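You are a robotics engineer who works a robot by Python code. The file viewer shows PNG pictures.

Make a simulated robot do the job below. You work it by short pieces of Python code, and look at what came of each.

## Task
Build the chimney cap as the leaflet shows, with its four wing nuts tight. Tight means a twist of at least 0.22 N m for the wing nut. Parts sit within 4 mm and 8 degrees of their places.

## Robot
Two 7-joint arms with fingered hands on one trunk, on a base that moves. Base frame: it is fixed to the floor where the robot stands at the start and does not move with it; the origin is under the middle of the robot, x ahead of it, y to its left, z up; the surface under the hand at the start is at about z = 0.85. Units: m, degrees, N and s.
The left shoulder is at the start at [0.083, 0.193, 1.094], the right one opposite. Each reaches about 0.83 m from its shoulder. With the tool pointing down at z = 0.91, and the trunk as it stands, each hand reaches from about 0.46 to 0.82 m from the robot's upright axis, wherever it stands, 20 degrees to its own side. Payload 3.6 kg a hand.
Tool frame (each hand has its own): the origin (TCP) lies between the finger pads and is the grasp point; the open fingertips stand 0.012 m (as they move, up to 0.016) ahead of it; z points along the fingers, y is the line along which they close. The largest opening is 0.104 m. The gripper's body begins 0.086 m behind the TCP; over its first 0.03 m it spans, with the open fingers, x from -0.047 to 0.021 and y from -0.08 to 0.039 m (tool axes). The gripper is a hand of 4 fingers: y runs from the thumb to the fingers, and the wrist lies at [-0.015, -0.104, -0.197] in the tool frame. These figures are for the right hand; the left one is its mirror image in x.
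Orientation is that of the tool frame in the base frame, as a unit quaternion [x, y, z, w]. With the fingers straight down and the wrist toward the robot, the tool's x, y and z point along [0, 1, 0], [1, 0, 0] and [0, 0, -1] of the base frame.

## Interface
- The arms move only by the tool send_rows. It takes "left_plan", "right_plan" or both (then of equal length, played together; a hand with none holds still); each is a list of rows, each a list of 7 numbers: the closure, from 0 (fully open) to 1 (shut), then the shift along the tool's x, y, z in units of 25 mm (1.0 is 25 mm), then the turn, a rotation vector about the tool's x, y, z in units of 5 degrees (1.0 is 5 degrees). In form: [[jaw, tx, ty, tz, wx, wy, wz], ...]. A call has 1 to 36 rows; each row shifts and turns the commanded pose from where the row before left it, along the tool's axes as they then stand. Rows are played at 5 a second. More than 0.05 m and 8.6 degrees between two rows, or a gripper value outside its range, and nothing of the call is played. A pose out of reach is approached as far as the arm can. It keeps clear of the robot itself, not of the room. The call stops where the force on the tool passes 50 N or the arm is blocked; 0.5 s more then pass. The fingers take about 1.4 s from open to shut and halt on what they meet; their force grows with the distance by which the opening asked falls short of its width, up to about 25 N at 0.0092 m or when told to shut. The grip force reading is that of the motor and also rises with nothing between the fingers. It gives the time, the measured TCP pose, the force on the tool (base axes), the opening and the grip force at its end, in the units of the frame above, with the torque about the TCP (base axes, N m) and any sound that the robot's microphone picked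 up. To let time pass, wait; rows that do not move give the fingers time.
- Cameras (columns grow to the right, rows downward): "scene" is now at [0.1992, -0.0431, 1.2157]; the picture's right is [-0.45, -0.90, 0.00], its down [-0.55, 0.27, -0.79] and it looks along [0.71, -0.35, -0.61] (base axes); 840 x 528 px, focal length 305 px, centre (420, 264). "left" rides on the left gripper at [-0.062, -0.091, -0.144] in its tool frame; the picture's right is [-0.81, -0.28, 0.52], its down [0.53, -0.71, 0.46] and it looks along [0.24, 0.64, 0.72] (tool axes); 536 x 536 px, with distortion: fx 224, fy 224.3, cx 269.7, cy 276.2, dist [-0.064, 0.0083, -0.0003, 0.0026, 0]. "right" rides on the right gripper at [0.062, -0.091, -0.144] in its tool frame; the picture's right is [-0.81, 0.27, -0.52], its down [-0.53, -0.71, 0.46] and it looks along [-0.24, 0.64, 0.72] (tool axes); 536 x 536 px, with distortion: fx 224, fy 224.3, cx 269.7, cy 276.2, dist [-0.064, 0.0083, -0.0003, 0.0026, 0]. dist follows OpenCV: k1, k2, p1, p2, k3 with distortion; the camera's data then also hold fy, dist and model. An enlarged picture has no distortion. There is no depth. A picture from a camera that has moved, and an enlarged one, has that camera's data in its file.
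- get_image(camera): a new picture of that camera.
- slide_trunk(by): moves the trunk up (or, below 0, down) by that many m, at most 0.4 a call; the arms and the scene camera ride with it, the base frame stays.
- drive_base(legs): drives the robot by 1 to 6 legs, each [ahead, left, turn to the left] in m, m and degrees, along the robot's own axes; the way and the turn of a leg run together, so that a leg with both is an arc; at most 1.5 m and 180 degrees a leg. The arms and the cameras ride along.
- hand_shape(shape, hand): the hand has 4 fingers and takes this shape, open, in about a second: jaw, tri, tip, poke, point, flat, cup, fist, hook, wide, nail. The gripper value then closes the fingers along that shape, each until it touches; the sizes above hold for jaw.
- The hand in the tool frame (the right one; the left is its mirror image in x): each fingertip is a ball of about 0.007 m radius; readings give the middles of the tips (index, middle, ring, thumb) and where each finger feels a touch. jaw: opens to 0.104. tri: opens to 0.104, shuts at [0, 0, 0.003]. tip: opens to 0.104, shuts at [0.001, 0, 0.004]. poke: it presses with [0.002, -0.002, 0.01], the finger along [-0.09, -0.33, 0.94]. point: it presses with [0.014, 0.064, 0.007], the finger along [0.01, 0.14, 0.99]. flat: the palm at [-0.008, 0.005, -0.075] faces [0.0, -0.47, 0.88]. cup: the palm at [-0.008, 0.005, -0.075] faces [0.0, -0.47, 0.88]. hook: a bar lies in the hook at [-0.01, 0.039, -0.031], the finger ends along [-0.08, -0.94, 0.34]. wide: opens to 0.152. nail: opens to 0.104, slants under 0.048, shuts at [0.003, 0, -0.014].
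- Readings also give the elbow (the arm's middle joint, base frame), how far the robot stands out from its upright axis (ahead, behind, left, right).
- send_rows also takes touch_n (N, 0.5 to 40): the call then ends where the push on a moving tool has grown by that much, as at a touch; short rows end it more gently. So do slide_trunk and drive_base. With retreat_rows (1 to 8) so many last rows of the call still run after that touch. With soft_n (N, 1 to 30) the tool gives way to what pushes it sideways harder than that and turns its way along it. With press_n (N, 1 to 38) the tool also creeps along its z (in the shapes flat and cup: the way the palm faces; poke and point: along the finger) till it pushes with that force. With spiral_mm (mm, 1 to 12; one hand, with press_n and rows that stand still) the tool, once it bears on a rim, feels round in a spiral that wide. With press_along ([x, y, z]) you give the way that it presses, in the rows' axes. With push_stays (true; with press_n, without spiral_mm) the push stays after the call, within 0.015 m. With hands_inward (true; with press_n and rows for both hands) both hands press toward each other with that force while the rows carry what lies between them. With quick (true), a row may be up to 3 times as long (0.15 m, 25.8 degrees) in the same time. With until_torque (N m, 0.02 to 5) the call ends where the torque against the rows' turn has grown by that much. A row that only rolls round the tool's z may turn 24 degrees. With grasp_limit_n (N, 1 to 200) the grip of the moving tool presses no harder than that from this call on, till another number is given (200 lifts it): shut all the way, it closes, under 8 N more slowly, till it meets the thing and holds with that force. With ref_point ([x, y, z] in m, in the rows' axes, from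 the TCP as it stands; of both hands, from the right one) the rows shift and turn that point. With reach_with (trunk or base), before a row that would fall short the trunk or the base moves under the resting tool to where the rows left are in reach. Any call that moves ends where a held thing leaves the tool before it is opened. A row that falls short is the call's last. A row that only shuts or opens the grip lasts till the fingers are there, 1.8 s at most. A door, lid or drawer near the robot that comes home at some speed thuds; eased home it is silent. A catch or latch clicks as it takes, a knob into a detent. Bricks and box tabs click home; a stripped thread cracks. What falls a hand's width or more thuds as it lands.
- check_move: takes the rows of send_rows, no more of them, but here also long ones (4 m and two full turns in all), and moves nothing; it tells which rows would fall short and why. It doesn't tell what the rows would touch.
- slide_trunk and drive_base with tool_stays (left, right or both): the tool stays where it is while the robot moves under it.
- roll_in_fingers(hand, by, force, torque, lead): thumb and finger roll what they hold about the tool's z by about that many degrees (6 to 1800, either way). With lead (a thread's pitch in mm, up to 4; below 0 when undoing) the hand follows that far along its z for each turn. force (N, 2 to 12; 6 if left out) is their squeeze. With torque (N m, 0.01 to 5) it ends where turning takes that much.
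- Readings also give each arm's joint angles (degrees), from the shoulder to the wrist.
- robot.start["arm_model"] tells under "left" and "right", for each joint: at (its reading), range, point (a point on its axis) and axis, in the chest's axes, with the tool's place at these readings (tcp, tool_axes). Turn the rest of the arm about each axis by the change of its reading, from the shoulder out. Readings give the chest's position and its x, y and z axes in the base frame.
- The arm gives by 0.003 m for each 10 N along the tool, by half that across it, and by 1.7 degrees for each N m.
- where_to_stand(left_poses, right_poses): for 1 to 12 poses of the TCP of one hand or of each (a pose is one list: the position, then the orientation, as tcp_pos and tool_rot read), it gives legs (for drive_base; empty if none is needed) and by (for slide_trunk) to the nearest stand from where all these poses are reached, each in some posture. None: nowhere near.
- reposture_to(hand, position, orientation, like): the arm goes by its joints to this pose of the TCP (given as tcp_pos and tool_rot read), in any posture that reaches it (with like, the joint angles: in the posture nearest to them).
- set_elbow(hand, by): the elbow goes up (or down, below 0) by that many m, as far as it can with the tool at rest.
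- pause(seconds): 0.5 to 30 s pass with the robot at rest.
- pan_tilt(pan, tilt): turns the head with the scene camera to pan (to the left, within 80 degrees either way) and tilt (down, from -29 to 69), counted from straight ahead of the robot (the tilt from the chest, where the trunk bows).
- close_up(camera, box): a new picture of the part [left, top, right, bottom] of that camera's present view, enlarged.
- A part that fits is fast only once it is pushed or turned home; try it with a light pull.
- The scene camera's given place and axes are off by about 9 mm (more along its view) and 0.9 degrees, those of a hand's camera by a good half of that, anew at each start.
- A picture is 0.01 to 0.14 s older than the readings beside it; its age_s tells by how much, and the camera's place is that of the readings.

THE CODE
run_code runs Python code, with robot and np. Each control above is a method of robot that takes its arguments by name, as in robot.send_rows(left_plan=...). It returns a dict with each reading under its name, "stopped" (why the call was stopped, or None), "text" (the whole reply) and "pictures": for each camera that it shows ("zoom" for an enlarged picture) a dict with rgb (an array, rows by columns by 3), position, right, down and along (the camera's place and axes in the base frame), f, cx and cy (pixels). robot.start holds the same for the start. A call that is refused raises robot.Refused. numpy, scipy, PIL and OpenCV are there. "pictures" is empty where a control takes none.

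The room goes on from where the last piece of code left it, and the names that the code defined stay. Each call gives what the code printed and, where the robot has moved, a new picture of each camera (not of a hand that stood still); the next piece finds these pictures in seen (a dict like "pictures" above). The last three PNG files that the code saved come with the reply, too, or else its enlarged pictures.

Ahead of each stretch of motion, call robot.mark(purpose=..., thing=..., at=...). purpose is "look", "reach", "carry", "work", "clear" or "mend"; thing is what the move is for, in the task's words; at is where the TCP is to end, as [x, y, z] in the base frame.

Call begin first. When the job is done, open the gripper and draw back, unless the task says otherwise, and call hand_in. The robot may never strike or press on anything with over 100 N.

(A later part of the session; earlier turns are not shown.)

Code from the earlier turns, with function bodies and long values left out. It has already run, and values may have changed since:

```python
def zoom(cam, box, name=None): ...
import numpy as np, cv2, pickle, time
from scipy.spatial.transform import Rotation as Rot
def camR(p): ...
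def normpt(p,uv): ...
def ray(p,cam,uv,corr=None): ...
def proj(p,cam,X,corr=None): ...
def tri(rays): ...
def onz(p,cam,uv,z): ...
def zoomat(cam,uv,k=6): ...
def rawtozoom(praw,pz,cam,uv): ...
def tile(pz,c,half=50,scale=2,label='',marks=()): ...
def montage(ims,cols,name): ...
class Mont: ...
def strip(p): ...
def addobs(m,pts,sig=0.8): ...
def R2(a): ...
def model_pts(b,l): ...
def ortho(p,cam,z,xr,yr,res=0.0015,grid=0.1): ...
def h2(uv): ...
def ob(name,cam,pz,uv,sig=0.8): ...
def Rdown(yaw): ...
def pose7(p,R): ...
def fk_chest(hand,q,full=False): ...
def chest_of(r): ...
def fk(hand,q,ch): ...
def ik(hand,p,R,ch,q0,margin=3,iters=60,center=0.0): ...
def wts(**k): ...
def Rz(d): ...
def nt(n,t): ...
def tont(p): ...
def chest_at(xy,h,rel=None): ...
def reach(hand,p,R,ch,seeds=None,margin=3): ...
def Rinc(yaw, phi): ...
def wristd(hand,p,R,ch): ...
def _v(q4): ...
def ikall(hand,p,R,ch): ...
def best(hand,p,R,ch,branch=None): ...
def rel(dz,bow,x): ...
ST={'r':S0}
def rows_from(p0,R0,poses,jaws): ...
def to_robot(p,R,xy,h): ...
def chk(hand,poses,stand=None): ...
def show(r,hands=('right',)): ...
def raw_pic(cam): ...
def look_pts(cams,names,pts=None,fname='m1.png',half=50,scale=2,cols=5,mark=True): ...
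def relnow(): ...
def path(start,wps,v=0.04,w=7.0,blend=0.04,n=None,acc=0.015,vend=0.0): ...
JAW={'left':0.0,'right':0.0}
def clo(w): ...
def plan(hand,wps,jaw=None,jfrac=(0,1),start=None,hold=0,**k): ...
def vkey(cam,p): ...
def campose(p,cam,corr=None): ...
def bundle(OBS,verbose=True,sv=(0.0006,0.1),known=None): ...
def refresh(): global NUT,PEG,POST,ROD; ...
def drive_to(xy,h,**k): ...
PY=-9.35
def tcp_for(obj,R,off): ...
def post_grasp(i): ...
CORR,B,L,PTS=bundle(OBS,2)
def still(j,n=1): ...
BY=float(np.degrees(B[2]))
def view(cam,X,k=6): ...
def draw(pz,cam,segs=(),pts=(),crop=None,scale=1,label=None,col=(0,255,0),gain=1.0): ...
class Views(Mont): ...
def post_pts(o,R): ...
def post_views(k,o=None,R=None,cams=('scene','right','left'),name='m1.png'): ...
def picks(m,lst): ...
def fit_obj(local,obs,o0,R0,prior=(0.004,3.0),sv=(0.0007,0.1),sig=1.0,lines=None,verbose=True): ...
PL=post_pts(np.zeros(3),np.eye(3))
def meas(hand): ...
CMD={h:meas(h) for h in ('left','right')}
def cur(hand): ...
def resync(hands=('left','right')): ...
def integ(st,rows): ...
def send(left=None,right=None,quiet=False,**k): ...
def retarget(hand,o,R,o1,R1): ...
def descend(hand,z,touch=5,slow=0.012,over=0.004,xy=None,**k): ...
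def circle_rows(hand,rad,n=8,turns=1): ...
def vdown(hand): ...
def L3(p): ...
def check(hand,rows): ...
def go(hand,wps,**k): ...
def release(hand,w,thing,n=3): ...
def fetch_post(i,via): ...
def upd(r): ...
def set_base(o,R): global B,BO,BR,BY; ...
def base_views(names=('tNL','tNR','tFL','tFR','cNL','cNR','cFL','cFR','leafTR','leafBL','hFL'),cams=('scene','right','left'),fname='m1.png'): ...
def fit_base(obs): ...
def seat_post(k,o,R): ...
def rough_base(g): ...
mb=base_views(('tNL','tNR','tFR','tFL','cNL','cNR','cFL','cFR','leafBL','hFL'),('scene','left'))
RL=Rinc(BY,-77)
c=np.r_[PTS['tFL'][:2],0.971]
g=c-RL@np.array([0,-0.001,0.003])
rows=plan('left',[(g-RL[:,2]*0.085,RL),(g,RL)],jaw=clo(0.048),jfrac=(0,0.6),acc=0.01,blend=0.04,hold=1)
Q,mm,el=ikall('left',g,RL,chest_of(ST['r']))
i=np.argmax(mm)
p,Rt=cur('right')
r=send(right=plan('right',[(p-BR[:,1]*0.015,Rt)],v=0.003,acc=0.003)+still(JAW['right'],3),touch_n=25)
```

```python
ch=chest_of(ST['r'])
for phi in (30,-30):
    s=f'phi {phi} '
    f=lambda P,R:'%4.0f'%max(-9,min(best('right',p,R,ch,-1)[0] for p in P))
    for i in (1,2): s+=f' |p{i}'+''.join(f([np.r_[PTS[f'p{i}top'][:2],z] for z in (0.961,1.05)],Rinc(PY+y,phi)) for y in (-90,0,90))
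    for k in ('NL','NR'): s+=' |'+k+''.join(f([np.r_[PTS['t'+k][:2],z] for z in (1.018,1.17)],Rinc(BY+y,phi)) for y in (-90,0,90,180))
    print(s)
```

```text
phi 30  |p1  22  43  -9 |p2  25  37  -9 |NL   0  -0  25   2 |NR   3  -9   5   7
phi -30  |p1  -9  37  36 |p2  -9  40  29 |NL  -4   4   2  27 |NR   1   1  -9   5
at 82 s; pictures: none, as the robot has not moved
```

```python
def sync2(hand,g=0.6):
    """pull the tracked pose toward the mean of the reading and the joint model"""
    pm,Rm=meas(hand); pf,Rf=fk(hand,ST['r'][hand+'_joint angles'],chest_of(ST['r']))[:2]
    pm=0.6*pm+0.4*pf; p,R=CMD[hand]
    CMD[hand]=(p+g*(pm-p),R@Rot.from_rotvec(g*Rot.from_matrix(R.T@Rm).as_rotvec()).as_matrix())
def post_grasp2(i):
    R=Rinc(PY,30); return PTS[f'p{i}top']-[0,0,0.021]-R@np.array([-0.0005,-0.0005,0.003]),R
g,R=post_grasp2(2); p,Rt=cur('right'); pl,Rl=cur('left')
robot.mark(purpose='reach',thing='post',at=L3(g))
rp=plan('right',[(p+[0,0,0.095],Rdown(BY)),((0.70,-0.27,1.12),Rinc(PY,10)),(g+[0,0,0.09],R),(g+[0,0,0.045],R)],jaw=clo(0.045),jfrac=(0.3,0.6),blend=[0.03,0.08,0.035,0],acc=0.01)
JAW['left']=clo(0.05)
lp=still(JAW['left'],4)+plan('left',[(pl-Rl[:,2]*0.09,Rl),((0.50,0.22,1.12),Rdown(-55))],blend=0.04,acc=0.01)
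print(len(lp),len(rp)); n=max(len(lp),len(rp)); rp+=still(rp[-1][0],n-len(rp)); lp+=still(lp[-1][0],n-len(lp))
t=robot.check_move(left_plan=lp,right_plan=rp)['text'].split('\n')[0]; print(t); assert t.startswith('every')
r=send(left=lp,right=rp); assert not r['stopped']
sync2('right'); r=go('right',[(g,R)],acc=0.008,hold=1); print(g,r['right_fingertips'])
p,Rt=meas('right'); print('axis in tool',Rt.T@(PTS['p2top']-[0,0,0.021]-p))
zoom('right',[200,250,340,390],'z2.png'); zoom('scene',[405,180,545,268],'z3.png')
```

```text
23 19
every row is in reach
stopped: None clock 86.7 base [0.1401, -0.1368, 4.7] chest [0.1846, -0.1335, 1.2046]
left p [0.4995, 0.221, 1.1191] yaw -55.2 z [-0.002  0.006 -1.   ] F [-0.6, -0.1, -0.5] T [-0.02, -0.01, 0.0] w 0.0488 grip 0.0 q [69.4, 87.7, -19.6, 111.2, 118.4, -82.6, -33.2]
right p [0.8331, -0.4756, 1.0077] yaw -9.6 z [ 0.089  0.495 -0.864] F [0.1, -0.2, -0.1] T [0.0, -0.02, 0.0] w 0.0431 grip 0.1 q [107.8, 59.7, -82.0, 59.5, 105.6, -46.0, 16.4]
stopped: None clock 88.1 base [0.1401, -0.1368, 4.7] chest [0.1849, -0.1343, 1.2077]
right p [0.8384, -0.4755, 0.9628] yaw -9.1 z [ 0.081  0.491 -0.867] F [0.0, -0.9, -0.8] T [-0.03, 0.0, -0.02] w 0.0431 grip 0.0 q [103.4, 57.3, -83.1, 55.4, 109.8, -41.8, 10.6]
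[ 0.8356 -0.4747  0.9633] [[0.0083, 0.0294, 0.0041], [-0.0091, 0.0292, 0.0037], [-0.0256, -0.0077, -0.0554], [0.0004, -0.03, 0.0033]]
axis in tool [ 0.0001 -0.0034  0.0028]
at 88 s; pictures: scene, right, left, z2.png, z3.png
```

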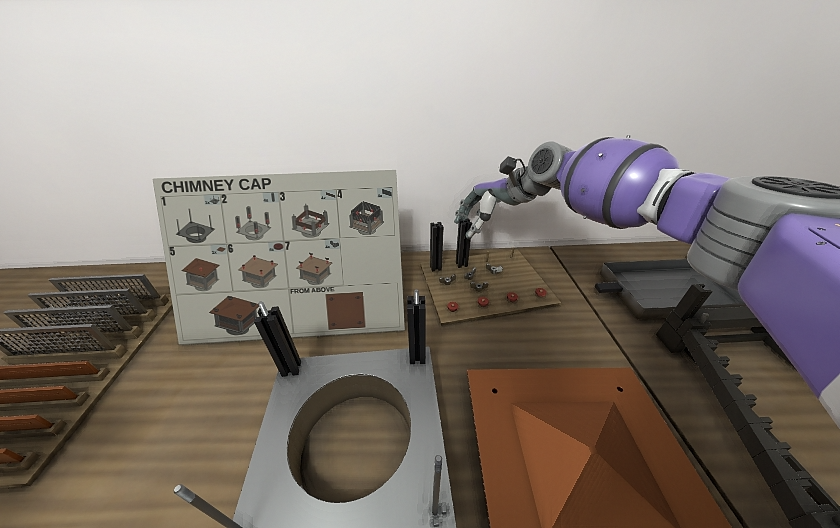

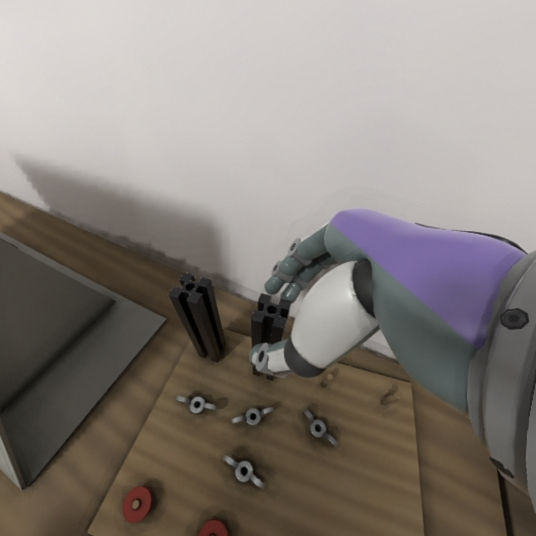

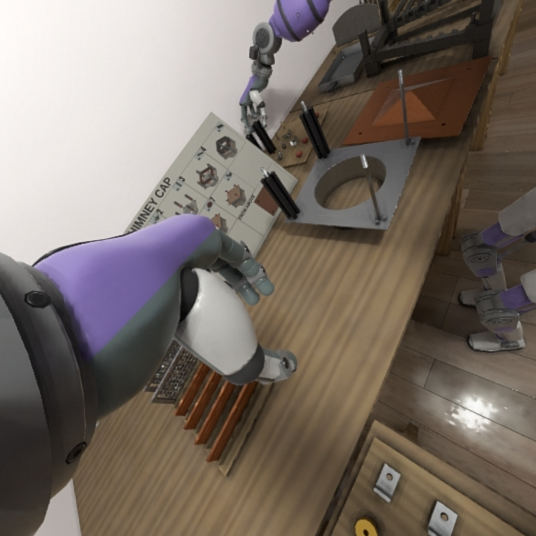

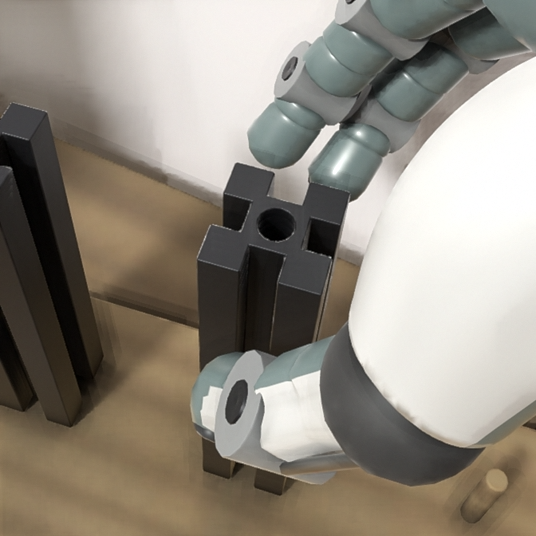

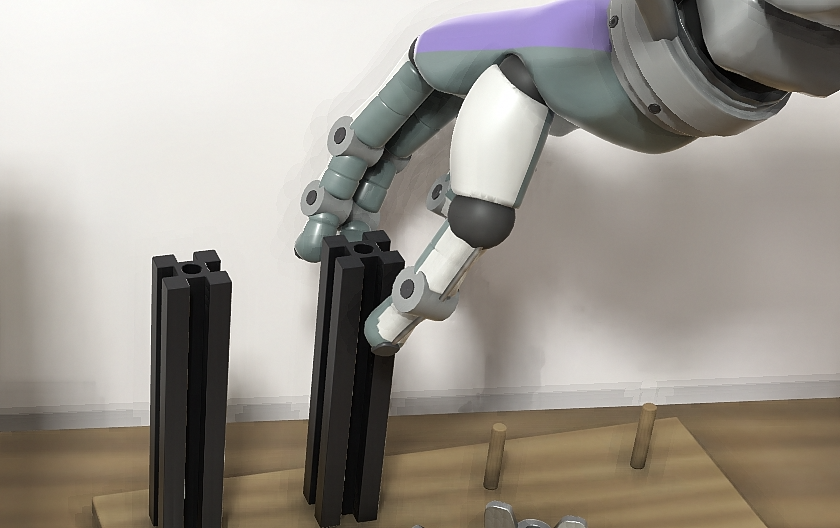

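```python
pz=robot.close_up(camera='right',box=[200,250,340,390])['pictures']['zoom']
top=onz(pz,'right',(276,224),PTS['p2top'][2]); p,Rt=meas('right'); e=Rt.T@(top-[0,0,0.021]-p); print(top,PTS['p2top'],e)
d=e-np.array([-0.0005,-0.0005,e[2]])
rows=[[0.66,float(d[0]/0.025),float(d[1]/0.025),0,0,0,0]]+still(0.70)+still(0.76)+still(1.0,2)
r=send(right=rows,grasp_limit_n=9); print(r['right_fingertips'])
zoom('right',[200,250,340,390],'z2.png')
```

```text
[ 0.8358 -0.4737  0.9814] [ 0.8353 -0.4735  0.9814] [-0.     -0.0029  0.0027]
stopped: None clock 90.6 base [0.1401, -0.1368, 4.7] chest [0.1849, -0.1343, 1.2077]
right p [0.8351, -0.4742, 0.9636] yaw -9.3 z [ 0.082  0.491 -0.867] F [-1.1, 0.0, 0.4] T [0.02, -0.03, 0.01] w 0.0202 grip 9.2 q [103.4, 57.9, -83.4, 56.8, 109.2, -41.4, 11.6]
   right_mean force : [-0.11, -0.09, 0.15]
   right_touch : [[0.0076, 0.0105, 0.0037], [-0.0082, 0.0112, 0.0039], None, [-0.0003, -0.0122, 0.0038]]
[[0.009, 0.0165, 0.0045], [-0.0073, 0.017, 0.0043], [-0.0251, -0.0076, -0.0596], [-0.0004, -0.0168, 0.0031]]
at 91 s; pictures: scene, right, z2.png
```

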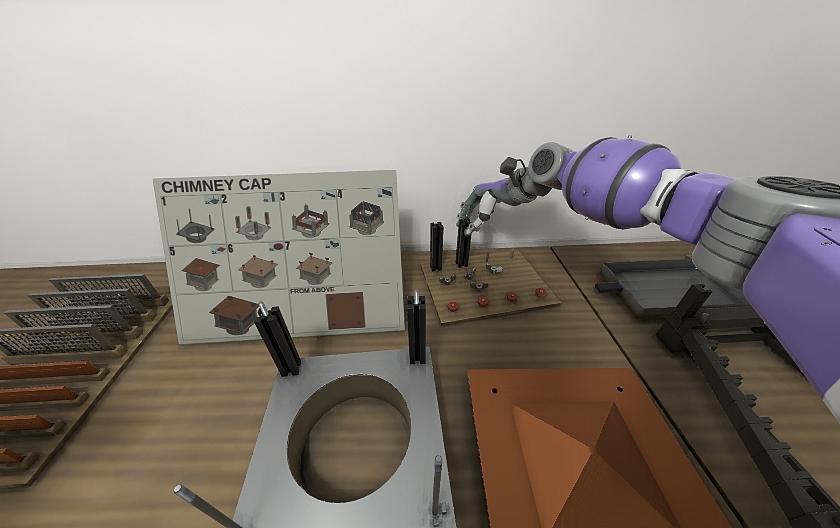

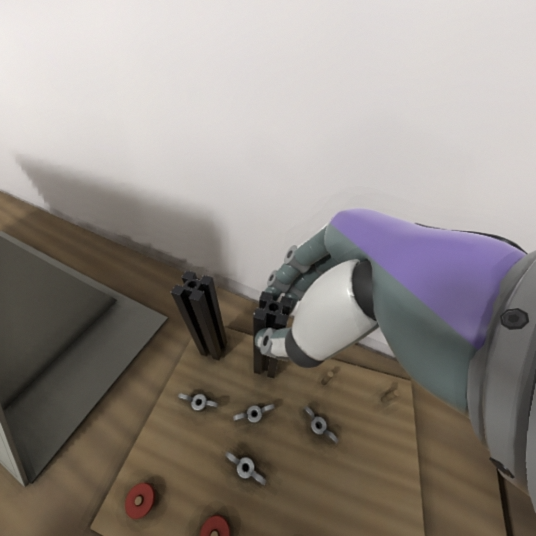

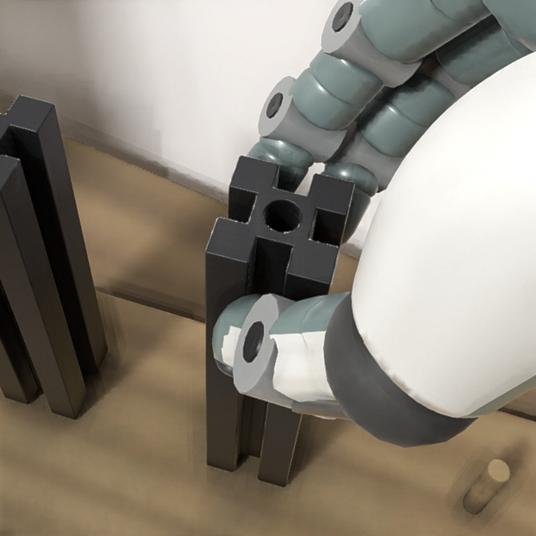

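```python
def hold_rel(hand,o,R):
    p,Rt=meas(hand); return Rt.T@(np.array(o)-p),Rt.T@R
def tool_for(rel,o,R):
    Rt=R@rel[1].T; return np.array(o)-Rt@rel[0],Rt
def obj_now(hand,rel):
    p,Rt=meas(hand); return p+Rt@rel[0],Rt@rel[1]
REL=hold_rel('right',np.r_[0.8355,-0.4737,0.8614],Rdown(PY))
p,R=cur('right'); t,Rt=tool_for(REL,PTS['tNL']+[0,0,0.009],Rdown(BY+90))
robot.mark(purpose='carry',thing='post',at=L3(t-[0,0,0.15]))
wps=[(p+[0,0,0.075],R),((0.72,-0.39,1.18),Rinc(PY+30,30)),(t+[0.04,-0.04,0.022],Rt),(t,Rt)]
go('right',wps,blend=[0.035,0.08,0.03,0],acc=0.01,hold=2)
mb=base_views(('tNL','tNR','tFR','tFL','cNL','cNR','cFR','leafBL','hFL'),('scene','left'),fname='m2.png')
m=post_views('NL',*obj_now('right',REL))
```

```text
stopped: None clock 95.5 base [0.1401, -0.1368, 4.7] chest [0.185, -0.1342, 1.2076]
right p [0.4604, -0.0333, 1.1679] yaw 74.2 z [-0.479  0.137 -0.867] F [0.5, 0.3, -2.0] T [-0.02, 0.01, -0.02] w 0.0191 grip 9.2 q [126.9, 32.2, -77.6, 112.9, 122.2, -59.2, 22.0]
   right_mean force : [0.08, 0.11, -0.89]
   right_touch : [[0.0076, 0.0115, 0.0046], [-0.0086, 0.0122, 0.004], None, [-0.0012, -0.0128, 0.0029]]
at 96 s; pictures: scene, right, m2.png, m1.png
```

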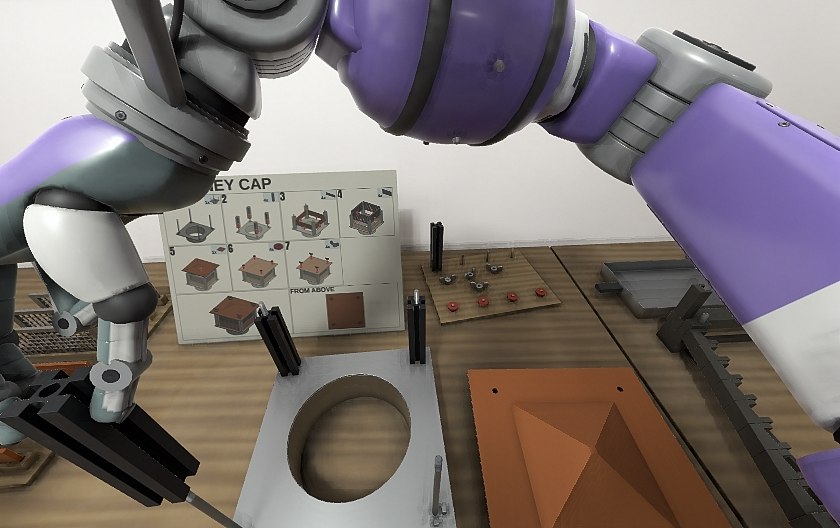

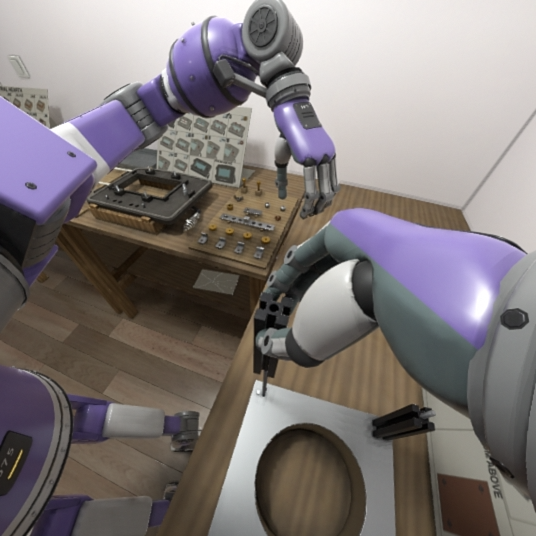

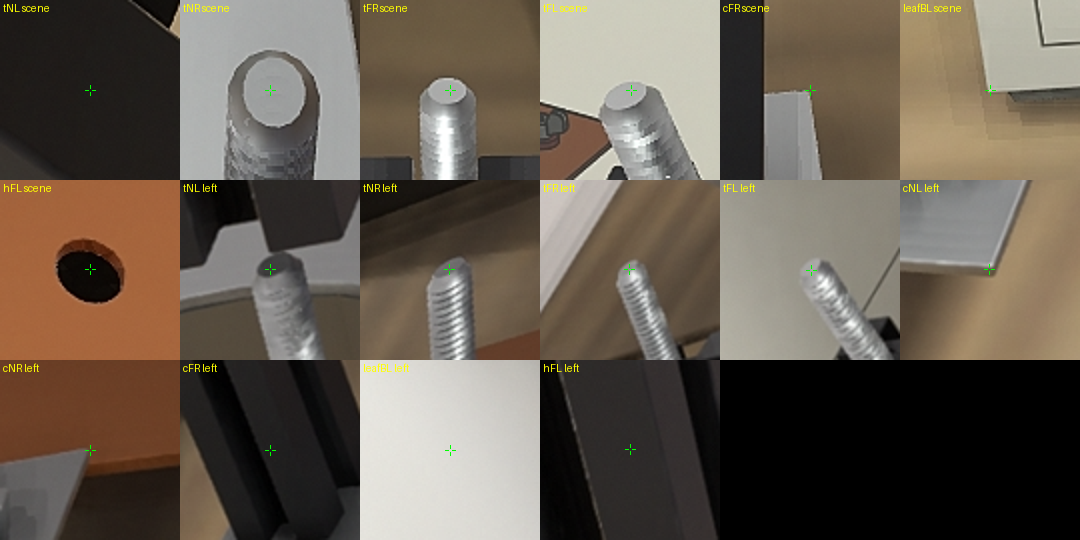

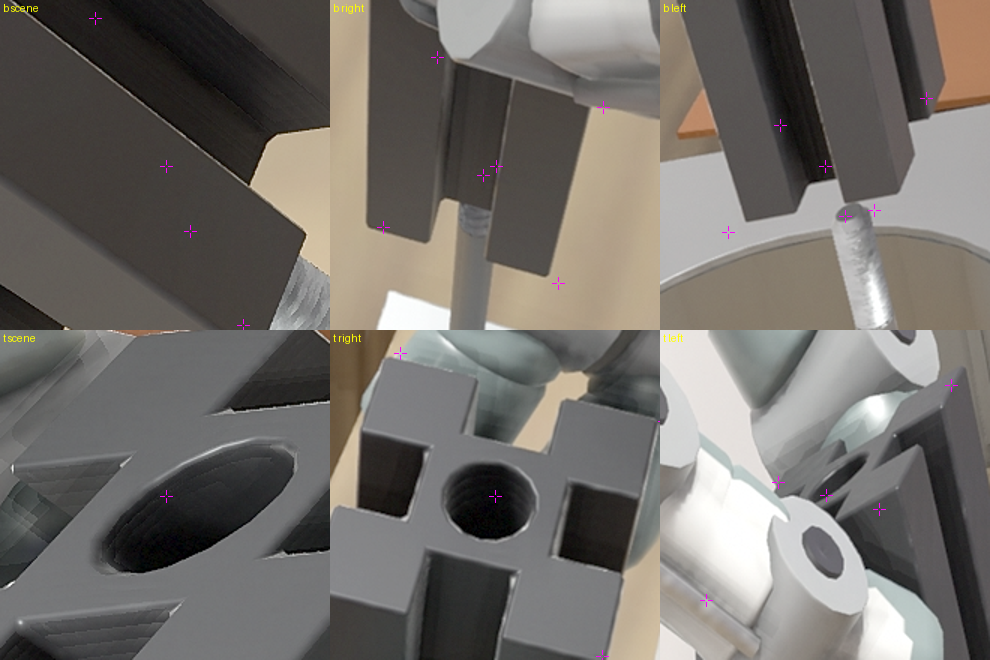

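```python
fit_base(picks(mb,[('tNR',(274,92)),('tFR',(447,91)),('tFL',(626,95)),('cFR',(809,91)),('leafBL',(990,92)),('hFL',(91,271)),('tNL',(276,267)),('tNR',(450,269)),('tFR',(630,268)),('tFL',(813,267)),('cNL',(993,267)),('cNR',(88,448))]))
obs=picks(m,[('b+-',(368,226)),('b--',(548,277)),('rodNL',(472,280)),('t0',(490,501)),('b-+',(747,221)),('b++',(898,194)),('b+-',(945,82)),('tNL',(851,214)),('t0',(198,507))])
obs+=picks(mb,[('tNR',(274,92)),('tFL',(626,95)),('tFR',(447,91))])
o,R=fit_obj(PL,obs,*obj_now('right',REL)); print('foot - tip',o-PTS['tNL'])
```

```text
res tNR/s:0.0 tFR/s:0.5 tFL/s:0.2 cFR/s:0.5 leafBL/s:0.1 hFL/s:0.2 tNL/l:0.5 tNR/l:0.3 tFR/l:0.3 tFL/l:0.7 cNL/l:0.2 cNR/l:0.9
origin [ 0.5238 -0.1487  0.916 ] sd mm [0.3 0.3 0.2] yaw -15.72 z axis deg [ 0.01 -0.01] sd [0.03 0.03 0.05]
base [ 0.5238 -0.1487  0.916 ] -15.721935035961257
res b+-/r:1.0 b--/r:1.0 rodNL/r:0.2 t0/r:0.3 b-+/l:0.9 b++/l:0.4 b+-/l:0.6 tNL/l:0.4 t0/s:0.3 tNR/s:0.1 tFL/s:0.5 tFR/s:0.1
origin [ 0.4573 -0.0339  1.0662] sd mm [0.2 0.4 0.3] yaw 75.79 z axis deg [-0.68  0.52] sd [0.19 0.11 0.43]
foot - tip [-0.0007 -0.0024  0.0089]
at 96 s; pictures: none, as the robot has not moved
```

```python
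def seat_post(k,o,R,Rgoal):
    T1=retarget('right',o,R,PTS['t'+k]+[0,0,0.003],Rgoal); zs=T1[0][2]-(B[6]+0.003-B[5])
    robot.mark(purpose='work',thing='post',at=L3(np.r_[T1[0][:2],zs]))
    a=(T1[0]-[0,0,0.008],T1[1]); b=(np.r_[T1[0][:2],zs+0.012],T1[1]); c=(np.r_[T1[0][:2],zs-0.004],T1[1])
    assert check('right',rows_from(*cur('right'),[T1,b,c],[1,1,1]))
    rp=plan('right',[T1],v=0.004,w=1.2,acc=0.004)+still(1.0)
    rp+=plan('right',[a],start=T1,v=0.003,acc=0.01)+plan('right',[b],start=a,v=0.005,acc=0.02,vend=0.003)+plan('right',[c],start=b,v=0.002,acc=0.01)
    r=send(right=rp,touch_n=4)
    for tries in range(2):
        z=meas('right')[0][2]; depth=T1[0][2]-0.003-z; print('depth on rod',depth)
        if z<zs+0.004 or not(0.012<depth<0.035): break
        r=send(right=circle_rows('right',0.001),press_n=4,press_along=vdown('right'))
        r=descend('right',zs,xy=T1[0][:2])
    print('above seat',meas('right')[0][2]-zs); return zs
zs=seat_post('NL',o,R,Rdown(BY+90))
zoom('left',[320,140,420,240],'z2.png')
```

```text
stopped: stopped in row 8 (right hand): the force on the tool changed by as much as was asked; the commanded pose now lies on the row's line, as far along as the tool got clock 97.6 base [0.1401, -0.1368, 4.7] chest [0.1849, -0.1343, 1.2076]
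right p [0.4581, -0.0265, 1.1599] yaw 72.9 z [-0.466  0.144 -0.873] F [-0.1, -0.3, -0.6] T [0.01, 0.01, 0.02] w 0.0186 grip 9.3 q [127.0, 31.6, -78.8, 114.2, 119.3, -57.3, 24.7]
   right_touch : [[0.0088, 0.0112, 0.0038], [-0.009, 0.011, 0.0038], None, [-0.0003, -0.0132, 0.0031]]
   stopped in row 8 (right hand) : the force on the tool changed by as much as was asked; the commanded pose now lies on the row's line, as far along as the tool got
depth on rod -0.0003852851638403987
above seat 0.14174152030662013
at 98 s; pictures: scene, right, z2.png
```

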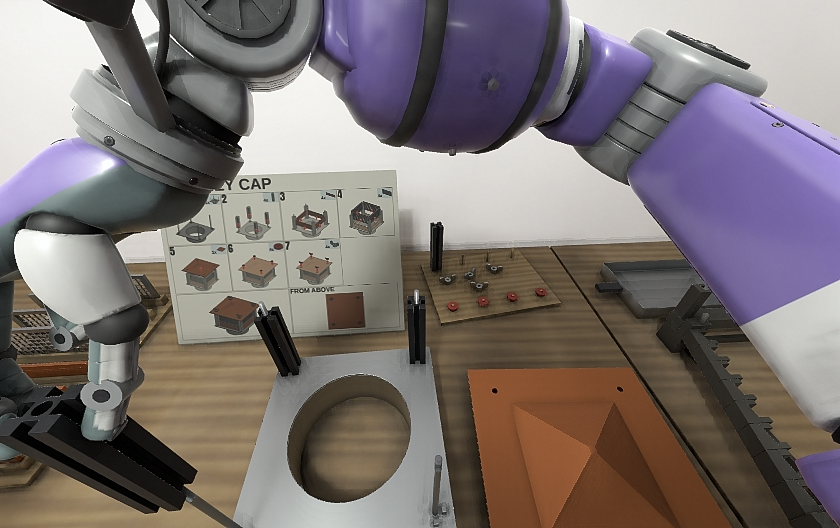

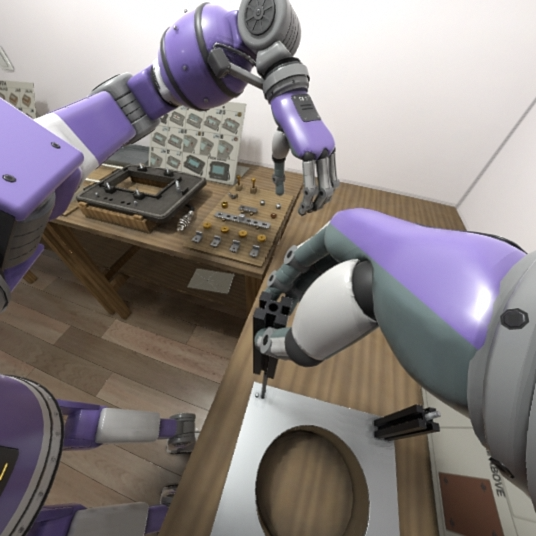

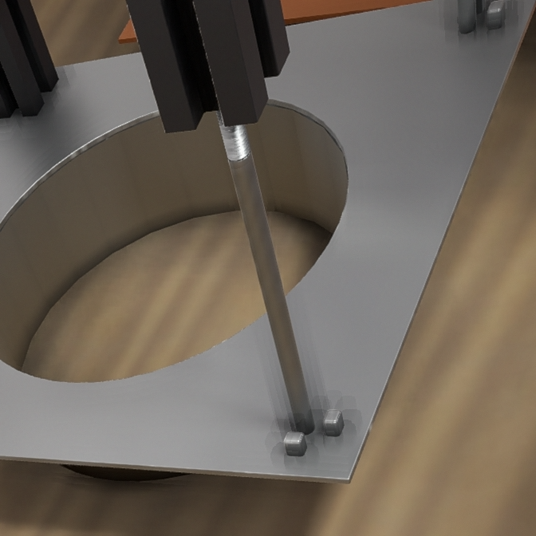

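```python
def post_views(k,o,R,cams=('scene','right','left'),name='m1.png'):
    d=post_pts(o,R); m=Views(165,1,3) if k[0]=='N' else Views(110,1.5,3)
    for lab,c in (('b',o),('t',d['t0'])):
        for cam in cams:
            m.addv(lab,cam,view(cam,c,6 if cam!='scene' or k[0]!='N' else 4.5),c,pts=list(d.values())+[PTS['t'+k]],gain=1.6)
    m.save(name); return m
o1=PTS['tNL'].copy(); m=post_views('NL',o1,Rdown(BY+90))
```

```text
at 98 s; pictures: m1.png
```

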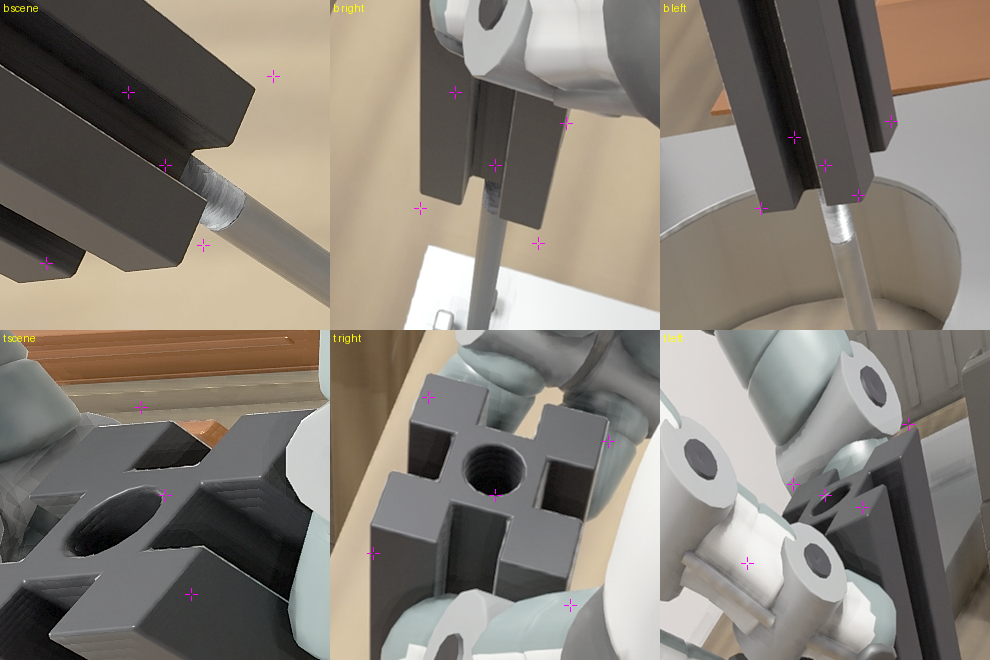

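```python
obs=picks(m,[('b+-',(183,264)),('b--',(255,88)),('b++',(19,282)),('rodNL',(290,250)),('t0',(115,521)),('b+-',(420,194)),('b--',(542,229)),('rodNL',(486,280)),('t0',(493,470)),('b-+',(762,213)),('b++',(864,203)),('b+-',(897,122)),('rodNL',(850,270))])
o,R=fit_obj(PL,obs,o1,Rdown(BY+90)); print('foot - tip',o-PTS['tNL'])
T1=retarget('right',o,R,PTS['tNL']+[0,0,0.002],Rdown(BY+90)); print(T1[0]-cur('right')[0],T1[0])
p,Rt=cur('right')
r=send(right=rows_from(p,Rt,[((p+T1[0])/2+[0,0,0.001],T1[1]),T1],[1,1])+still(1,2))
m=post_views('NL',PTS['tNL']+[0,0,0.002],Rdown(BY+90))
```

```text
res b+-/s:1.3 b--/s:2.5 b++/s:3.7 rodNL/s:0.2 t0/s:0.6 b+-/r:2.0 b--/r:1.8 rodNL/r:0.3 t0/r:0.4 b-+/l:2.6 b++/l:2.8 b+-/l:3.3 rodNL/l:0.2
origin [ 0.4567 -0.0287  1.0586] sd mm [0.2 0.3 0.7] yaw 74.28 z axis deg [ 0.28 -0.15] sd [0.18 0.1  0.3 ]
foot - tip [-0.0013  0.0028  0.0013]
[ 0.0018 -0.003   0.0007] [ 0.4599 -0.0295  1.1606]
stopped: None clock 98.4 base [0.1401, -0.1368, 4.7] chest [0.185, -0.1343, 1.2076]
right p [0.4616, -0.0315, 1.1603] yaw 72.7 z [-0.471  0.148 -0.87 ] F [0.4, -0.8, -1.1] T [0.02, -0.01, -0.04] w 0.0186 grip 8.8 q [126.5, 32.2, -78.4, 114.0, 120.0, -57.8, 24.0]
   right_mean force : [0.07, -0.22, -1.09]
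   right_touch : [[0.0084, 0.0111, 0.0041], [-0.0084, 0.0109, 0.0042], None, [0.0, -0.014, 0.0034]]
at 98 s; pictures: scene, right, m1.png
```

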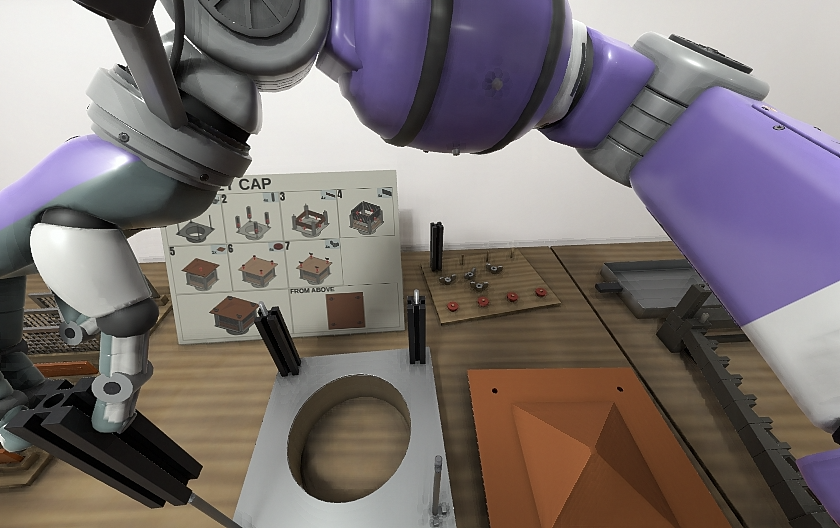

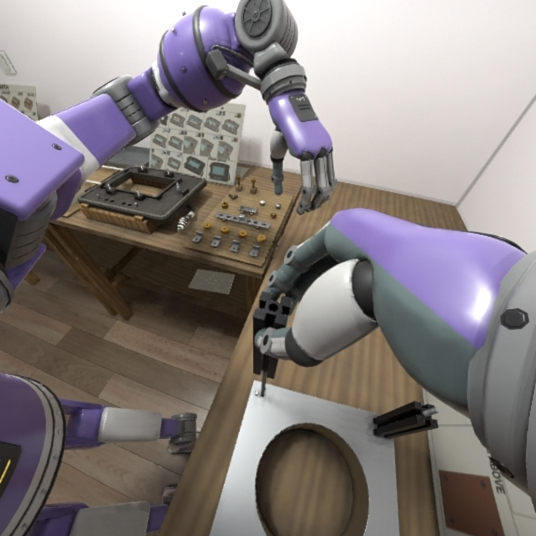

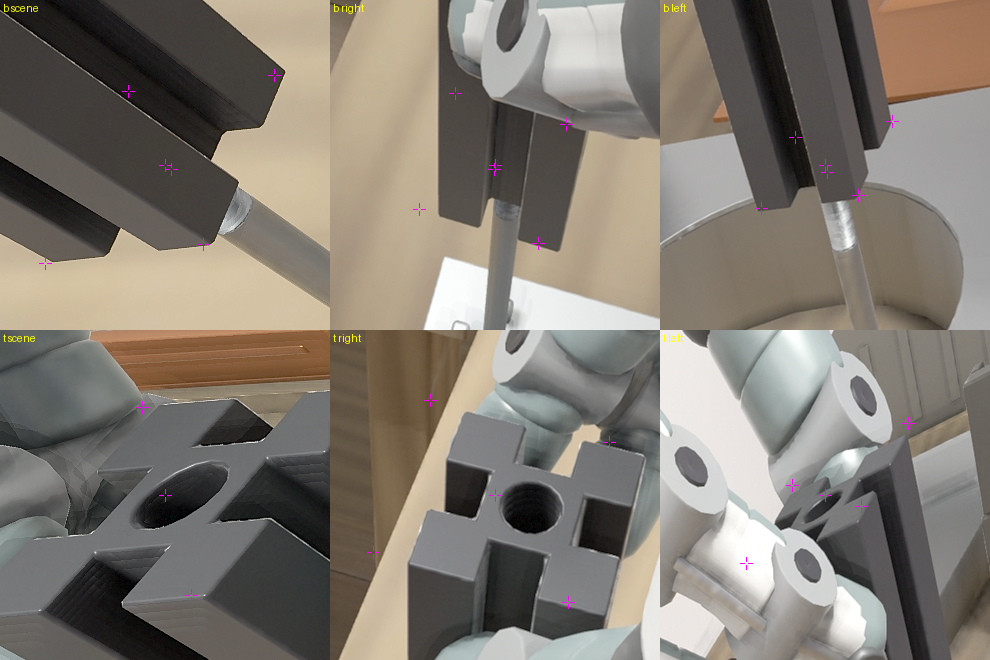

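```python
fit_obj.__defaults__=((0.004,3.0),(0.0011,0.1),1.0,None,True)
obs=picks(m,[('b+-',(213,243)),('b--',(286,71)),('b++',(52,262)),('rodNL',(290,250)),('t0',(184,495)),('b+-',(438,216)),('b--',(559,251)),('rodNL',(501,280)),('t0',(531,508)),('b-+',(758,211)),('b++',(856,200)),('b+-',(891,120)),('rodNL',(851,270)),('t0',(820,506))])
o,R=fit_obj(PL,obs,o1,Rdown(BY+90)); print('foot - tip',o-PTS['tNL'])
def seat_post(k,o,R,Rgoal,h=0.003):
    T1=retarget('right',o,R,PTS['t'+k]+[0,0,h],Rgoal); zs=T1[0][2]-(B[6]+h-B[5])
    robot.mark(purpose='work',thing='post',at=L3(np.r_[T1[0][:2],zs]))
    a=(T1[0]-[0,0,0.008],T1[1]); b=(np.r_[T1[0][:2],zs+0.012],T1[1]); c=(np.r_[T1[0][:2],zs-0.004],T1[1])
    assert check('right',rows_from(*cur('right'),[T1,b,c],[1,1,1]))
    rp=plan('right',[T1],v=0.004,w=1.2,acc=0.004)
    rp+=plan('right',[a],start=T1,v=0.003,acc=0.01)+plan('right',[b],start=a,v=0.005,acc=0.02,vend=0.003)+plan('right',[c],start=b,v=0.002,acc=0.01)
    r=send(right=rp,touch_n=4)
    for tries in range(2):
        z=meas('right')[0][2]; depth=T1[0][2]-h-z; print('depth on rod',depth)
        if z<zs+0.004 or not(0.012<depth<0.035): break
        r=send(right=circle_rows('right',0.001),press_n=4,press_along=vdown('right'))
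        r=descend('right',zs)
    print('above seat',meas('right')[0][2]-zs); return zs
zs=seat_post('NL',o,R,Rdown(BY+90),0.0015)
zoom('left',[320,140,420,240],'z2.png')
```

```text
res b+-/s:0.1 b--/s:4.4 b++/s:3.9 rodNL/s:0.0 t0/s:0.7 b+-/r:1.9 b--/r:1.0 rodNL/r:0.6 t0/r:0.3 b-+/l:1.5 b++/l:1.8 b+-/l:3.8 rodNL/l:0.3 t0/l:0.5
origin [ 0.4585 -0.0319  1.058 ] sd mm [0.2 0.3 0.8] yaw 74.02 z axis deg [-0.24 -0.08] sd [0.14 0.08 0.31]
foot - tip [ 0.0005 -0.0005  0.0007]
stopped: stopped in row 10 (right hand): the force on the tool changed by as much as was asked; the commanded pose now lies on the row's line, as far along as the tool got clock 101.0 base [0.1401, -0.1368, 4.7] chest [0.1849, -0.1343, 1.2076]
right p [0.4575, -0.0291, 1.1389] yaw 72.9 z [-0.464  0.142 -0.874] F [-0.2, 0.4, -1.5] T [0.03, -0.01, 0.02] w 0.0183 grip 8.8 q [124.4, 32.6, -79.8, 116.2, 116.7, -55.9, 24.6]
   right_touch : [[0.008, 0.011, 0.0047], [-0.0096, 0.0111, 0.0029], None, [0.0004, -0.0126, 0.003]]
   stopped in row 10 (right hand) : the force on the tool changed by as much as was asked; the commanded pose now lies on the row's line, as far along as the tool got
depth on rod 0.020958243008966537
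stopped: None clock 103.5 base [0.1401, -0.1368, 4.7] chest [0.1848, -0.1343, 1.2076]
right p [0.4579, -0.029, 1.1385] yaw 72.9 z [-0.466  0.143 -0.873] F [0.3, -0.8, 3.6] T [-0.05, 0.0, -0.02] w 0.0178 grip 8.8 q [124.2, 32.6, -79.7, 116.1, 116.5, -56.0, 24.6]
   right_touch : [[0.0082, 0.0117, 0.0043], [-0.0084, 0.0114, 0.0043], None, [-0.0008, -0.0137, 0.0034]]
stopped: None clock 110.3 base [0.1401, -0.1368, 4.7] chest [0.1849, -0.1356, 1.2107]
right p [0.4591, -0.0291, 1.0126] yaw 72.9 z [-0.464  0.142 -0.874] F [0.0, -0.1, -1.1] T [0.01, 0.0, 0.03] w 0.0197 grip 9.0 q [111.8, 33.8, -90.5, 119.4, 101.3, -45.5, 21.4]
   right_touch : [[0.0083, 0.011, 0.0039], [-0.009, 0.011, 0.0031], None, [0.0003, -0.0132, 0.0026]]
depth on rod 0.14725824300896662
above seat -0.005902007866187109
at 110 s; pictures: scene, right, z2.png
```

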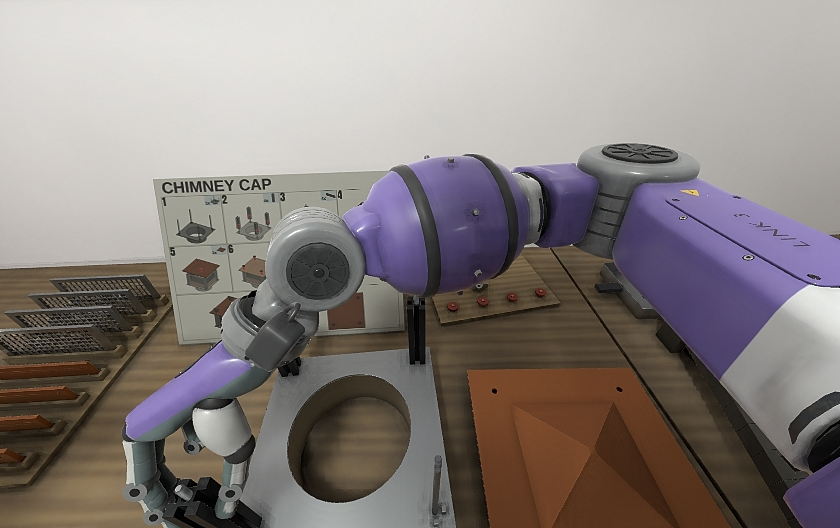

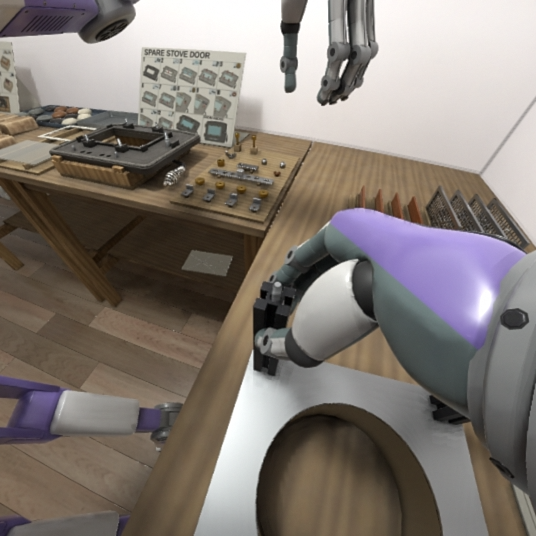

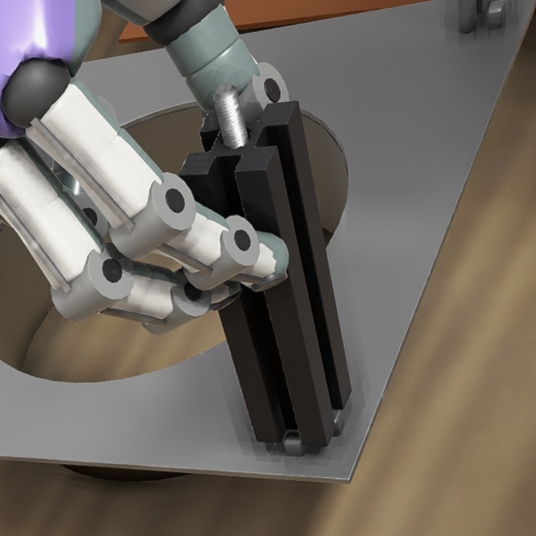

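```python
p,Rt=cur('right')
r=send(right=plan('right',[(p-[0,0,0.009],Rt)],v=0.002,acc=0.01),touch_n=3)
zoom('left',[355,190,400,235],'z2.png')
```

```text
stopped: stopped in row 5 (right hand): the force on the tool changed by as much as was asked; the commanded pose now lies on the row's line, as far along as the tool got clock 112.0 base [0.1401, -0.1368, 4.7] chest [0.1849, -0.1356, 1.2107]
right p [0.4583, -0.0301, 1.0057] yaw 72.9 z [-0.466  0.143 -0.873] F [0.2, 0.0, 0.8] T [-0.01, 0.01, 0.0] w 0.0199 grip 9.4 q [111.1, 33.8, -90.8, 119.3, 100.6, -45.2, 21.3]
   right_touch : [[0.009, 0.0114, 0.0038], [-0.0089, 0.0111, 0.0028], None, [-0.0002, -0.0136, 0.0036]]
   stopped in row 5 (right hand) : the force on the tool changed by as much as was asked; the commanded pose now lies on the row's line, as far along as the tool got
at 112 s; pictures: scene, right, z2.png
```

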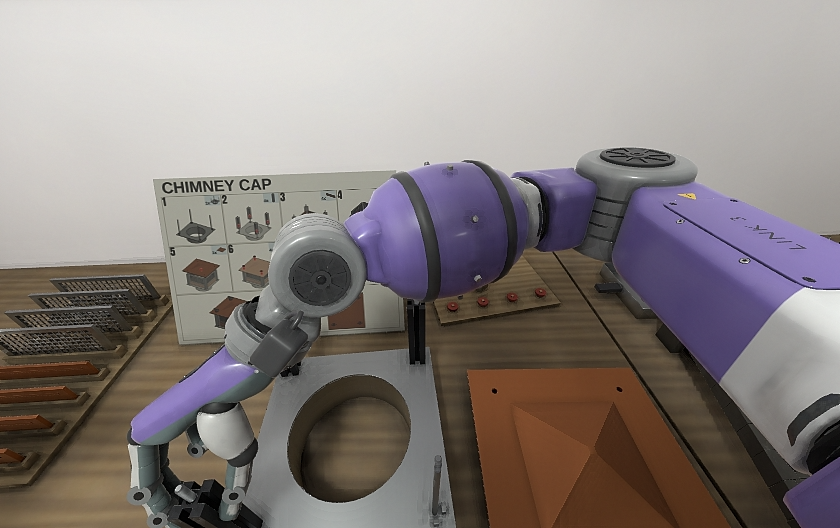

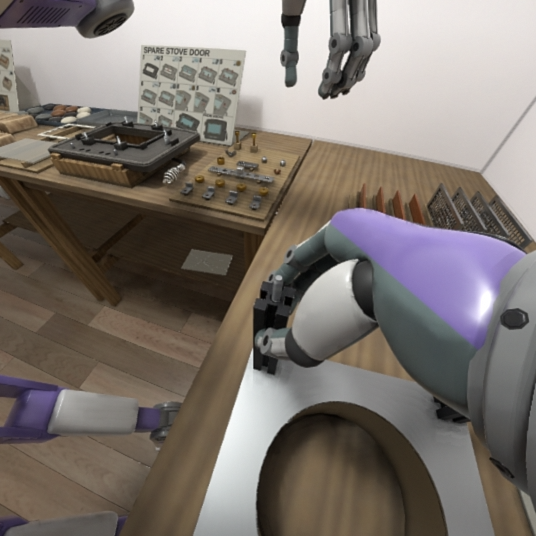

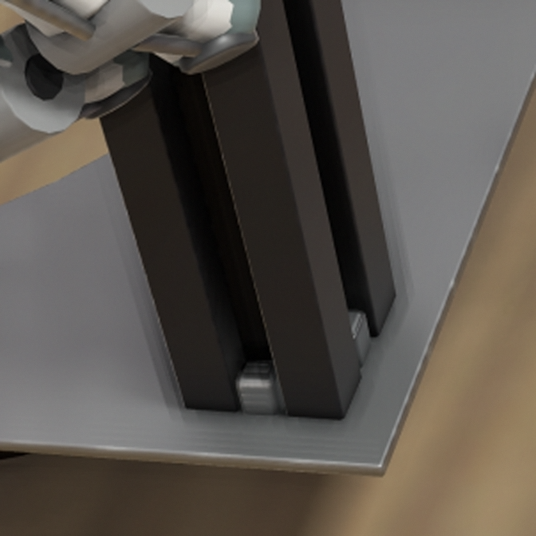

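```python
robot.mark(purpose='clear',thing='post',at=L3(cur('right')[0]+[0,0,0.11]))
r=send(right=still(clo(0.034))); print(r['right_fingertips'],r.get('right_touch'))
g,R=post_grasp2(1); p,Rt=cur('right'); b=ST['r']['robot x, y, heading']
RN=Rinc(BY+90,30); tN=np.r_[PTS['tNR'][:2],1.17]
for dx,dy,h in [(0,0,4.7),(-0.03,0,4.7),(-0.05,0,4.7),(-0.05,0.03,4.7),(-0.03,0.04,-5),(-0.06,0.0,12)]:
    st=(np.array(b[:2])+[dx,dy],h)
    ps=[(np.array([0.66,-0.28,1.13]),Rinc(PY+30,30)),(g+[0,0,0.08],R),(g,R),(g+[0,0,0.08],R),(np.array([0.62,-0.36,1.18]),Rinc(PY+50,30)),(tN+[0.04,-0.03,0.01],RN),(tN,RN),(tN-[0,0,0.16],RN)]
    ps=[to_robot(a,c,*st) for a,c in ps]
    print(dx,dy,h,chk('right',[(p+[0,0,0.12],Rt)]+ps)['text'].split('\n')[0][:250])
```

```text
stopped: None clock 113.4 base [0.1401, -0.1368, 4.7] chest [0.1849, -0.1356, 1.2107]
right p [0.4583, -0.0301, 1.0055] yaw 72.9 z [-0.464  0.142 -0.874] F [0.0, 0.7, -0.2] T [0.0, -0.03, -0.03] w 0.0341 grip 0.1 q [111.1, 33.8, -90.8, 119.4, 100.5, -45.2, 21.3]
   right_mean force : [0.01, 0.11, 0.62]
[[0.0088, 0.0239, 0.0036], [-0.0097, 0.024, 0.0042], [-0.0248, -0.0065, -0.0558], [0.0002, -0.0246, 0.0035]] None
0 0 4.7 every row is in reach
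-0.03 0 4.7 every row is in reach
-0.05 0 4.7 every row is in reach
-0.05 0.03 4.7 every row is in reach
-0.03 0.04 -5 right hand would fall short: row 4, 5 (row 4: the arm is stretched; short by 0.05 m and 0.0 degrees; another posture of the arm reaches the last pose; with reach_with the robot looks for a place from which the rows are in reach)
-0.06 0.0 12 every row is in reach
at 113 s; pictures: scene, right
```

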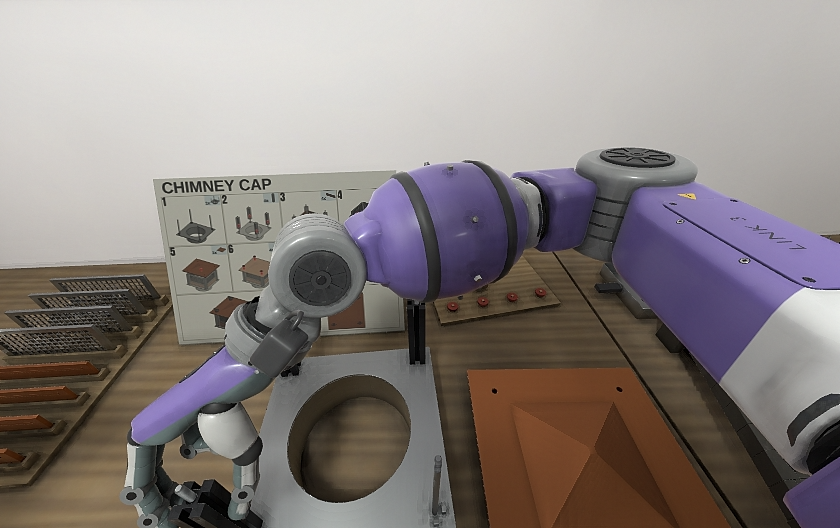

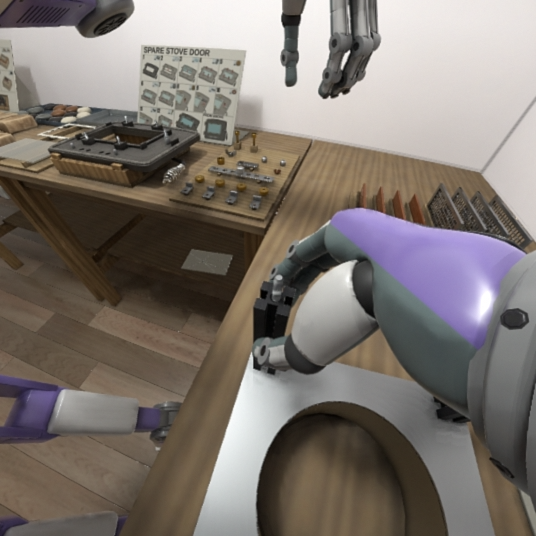

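```python
robot.mark(purpose='reach',thing='post',at=L3(g))
go('right',[(p+[0,0,0.12],Rt),((0.70,-0.37,1.12),Rinc(PY+15,30)),(g+[0,0,0.08],R),(g+[0,0,0.04],R)],jaw=clo(0.045),jfrac=(0,0.2),blend=[0.035,0.08,0.03,0],acc=0.01)
sync2('right'); r=go('right',[(g,R)],acc=0.008,hold=1); print(g)
pz=zoom('right',[200,250,340,390],'z2.png'); print(proj(pz,'right',PTS['p1top']))
```

```text
stopped: None clock 118.4 base [0.1401, -0.1368, 4.7] chest [0.1862, -0.1339, 1.2032]
right p [0.8474, -0.4102, 1.0] yaw -9.3 z [ 0.08   0.494 -0.866] F [-0.5, 0.0, 0.7] T [0.05, 0.02, -0.03] w 0.0444 grip 0.0 q [109.8, 55.6, -84.9, 65.2, 97.2, -43.1, 29.4]
stopped: None clock 119.7 base [0.1401, -0.1368, 4.7] chest [0.1848, -0.1337, 1.202]
right p [0.8452, -0.4097, 0.964] yaw -9.2 z [ 0.081  0.495 -0.865] F [-0.2, -0.2, -0.2] T [-0.01, -0.01, 0.04] w 0.0444 grip 0.0 q [106.2, 55.3, -86.7, 64.8, 98.5, -38.1, 27.9]
[ 0.8462 -0.4105  0.9633]
[280.3324 202.6818]
at 120 s; pictures: scene, right, z2.png
```

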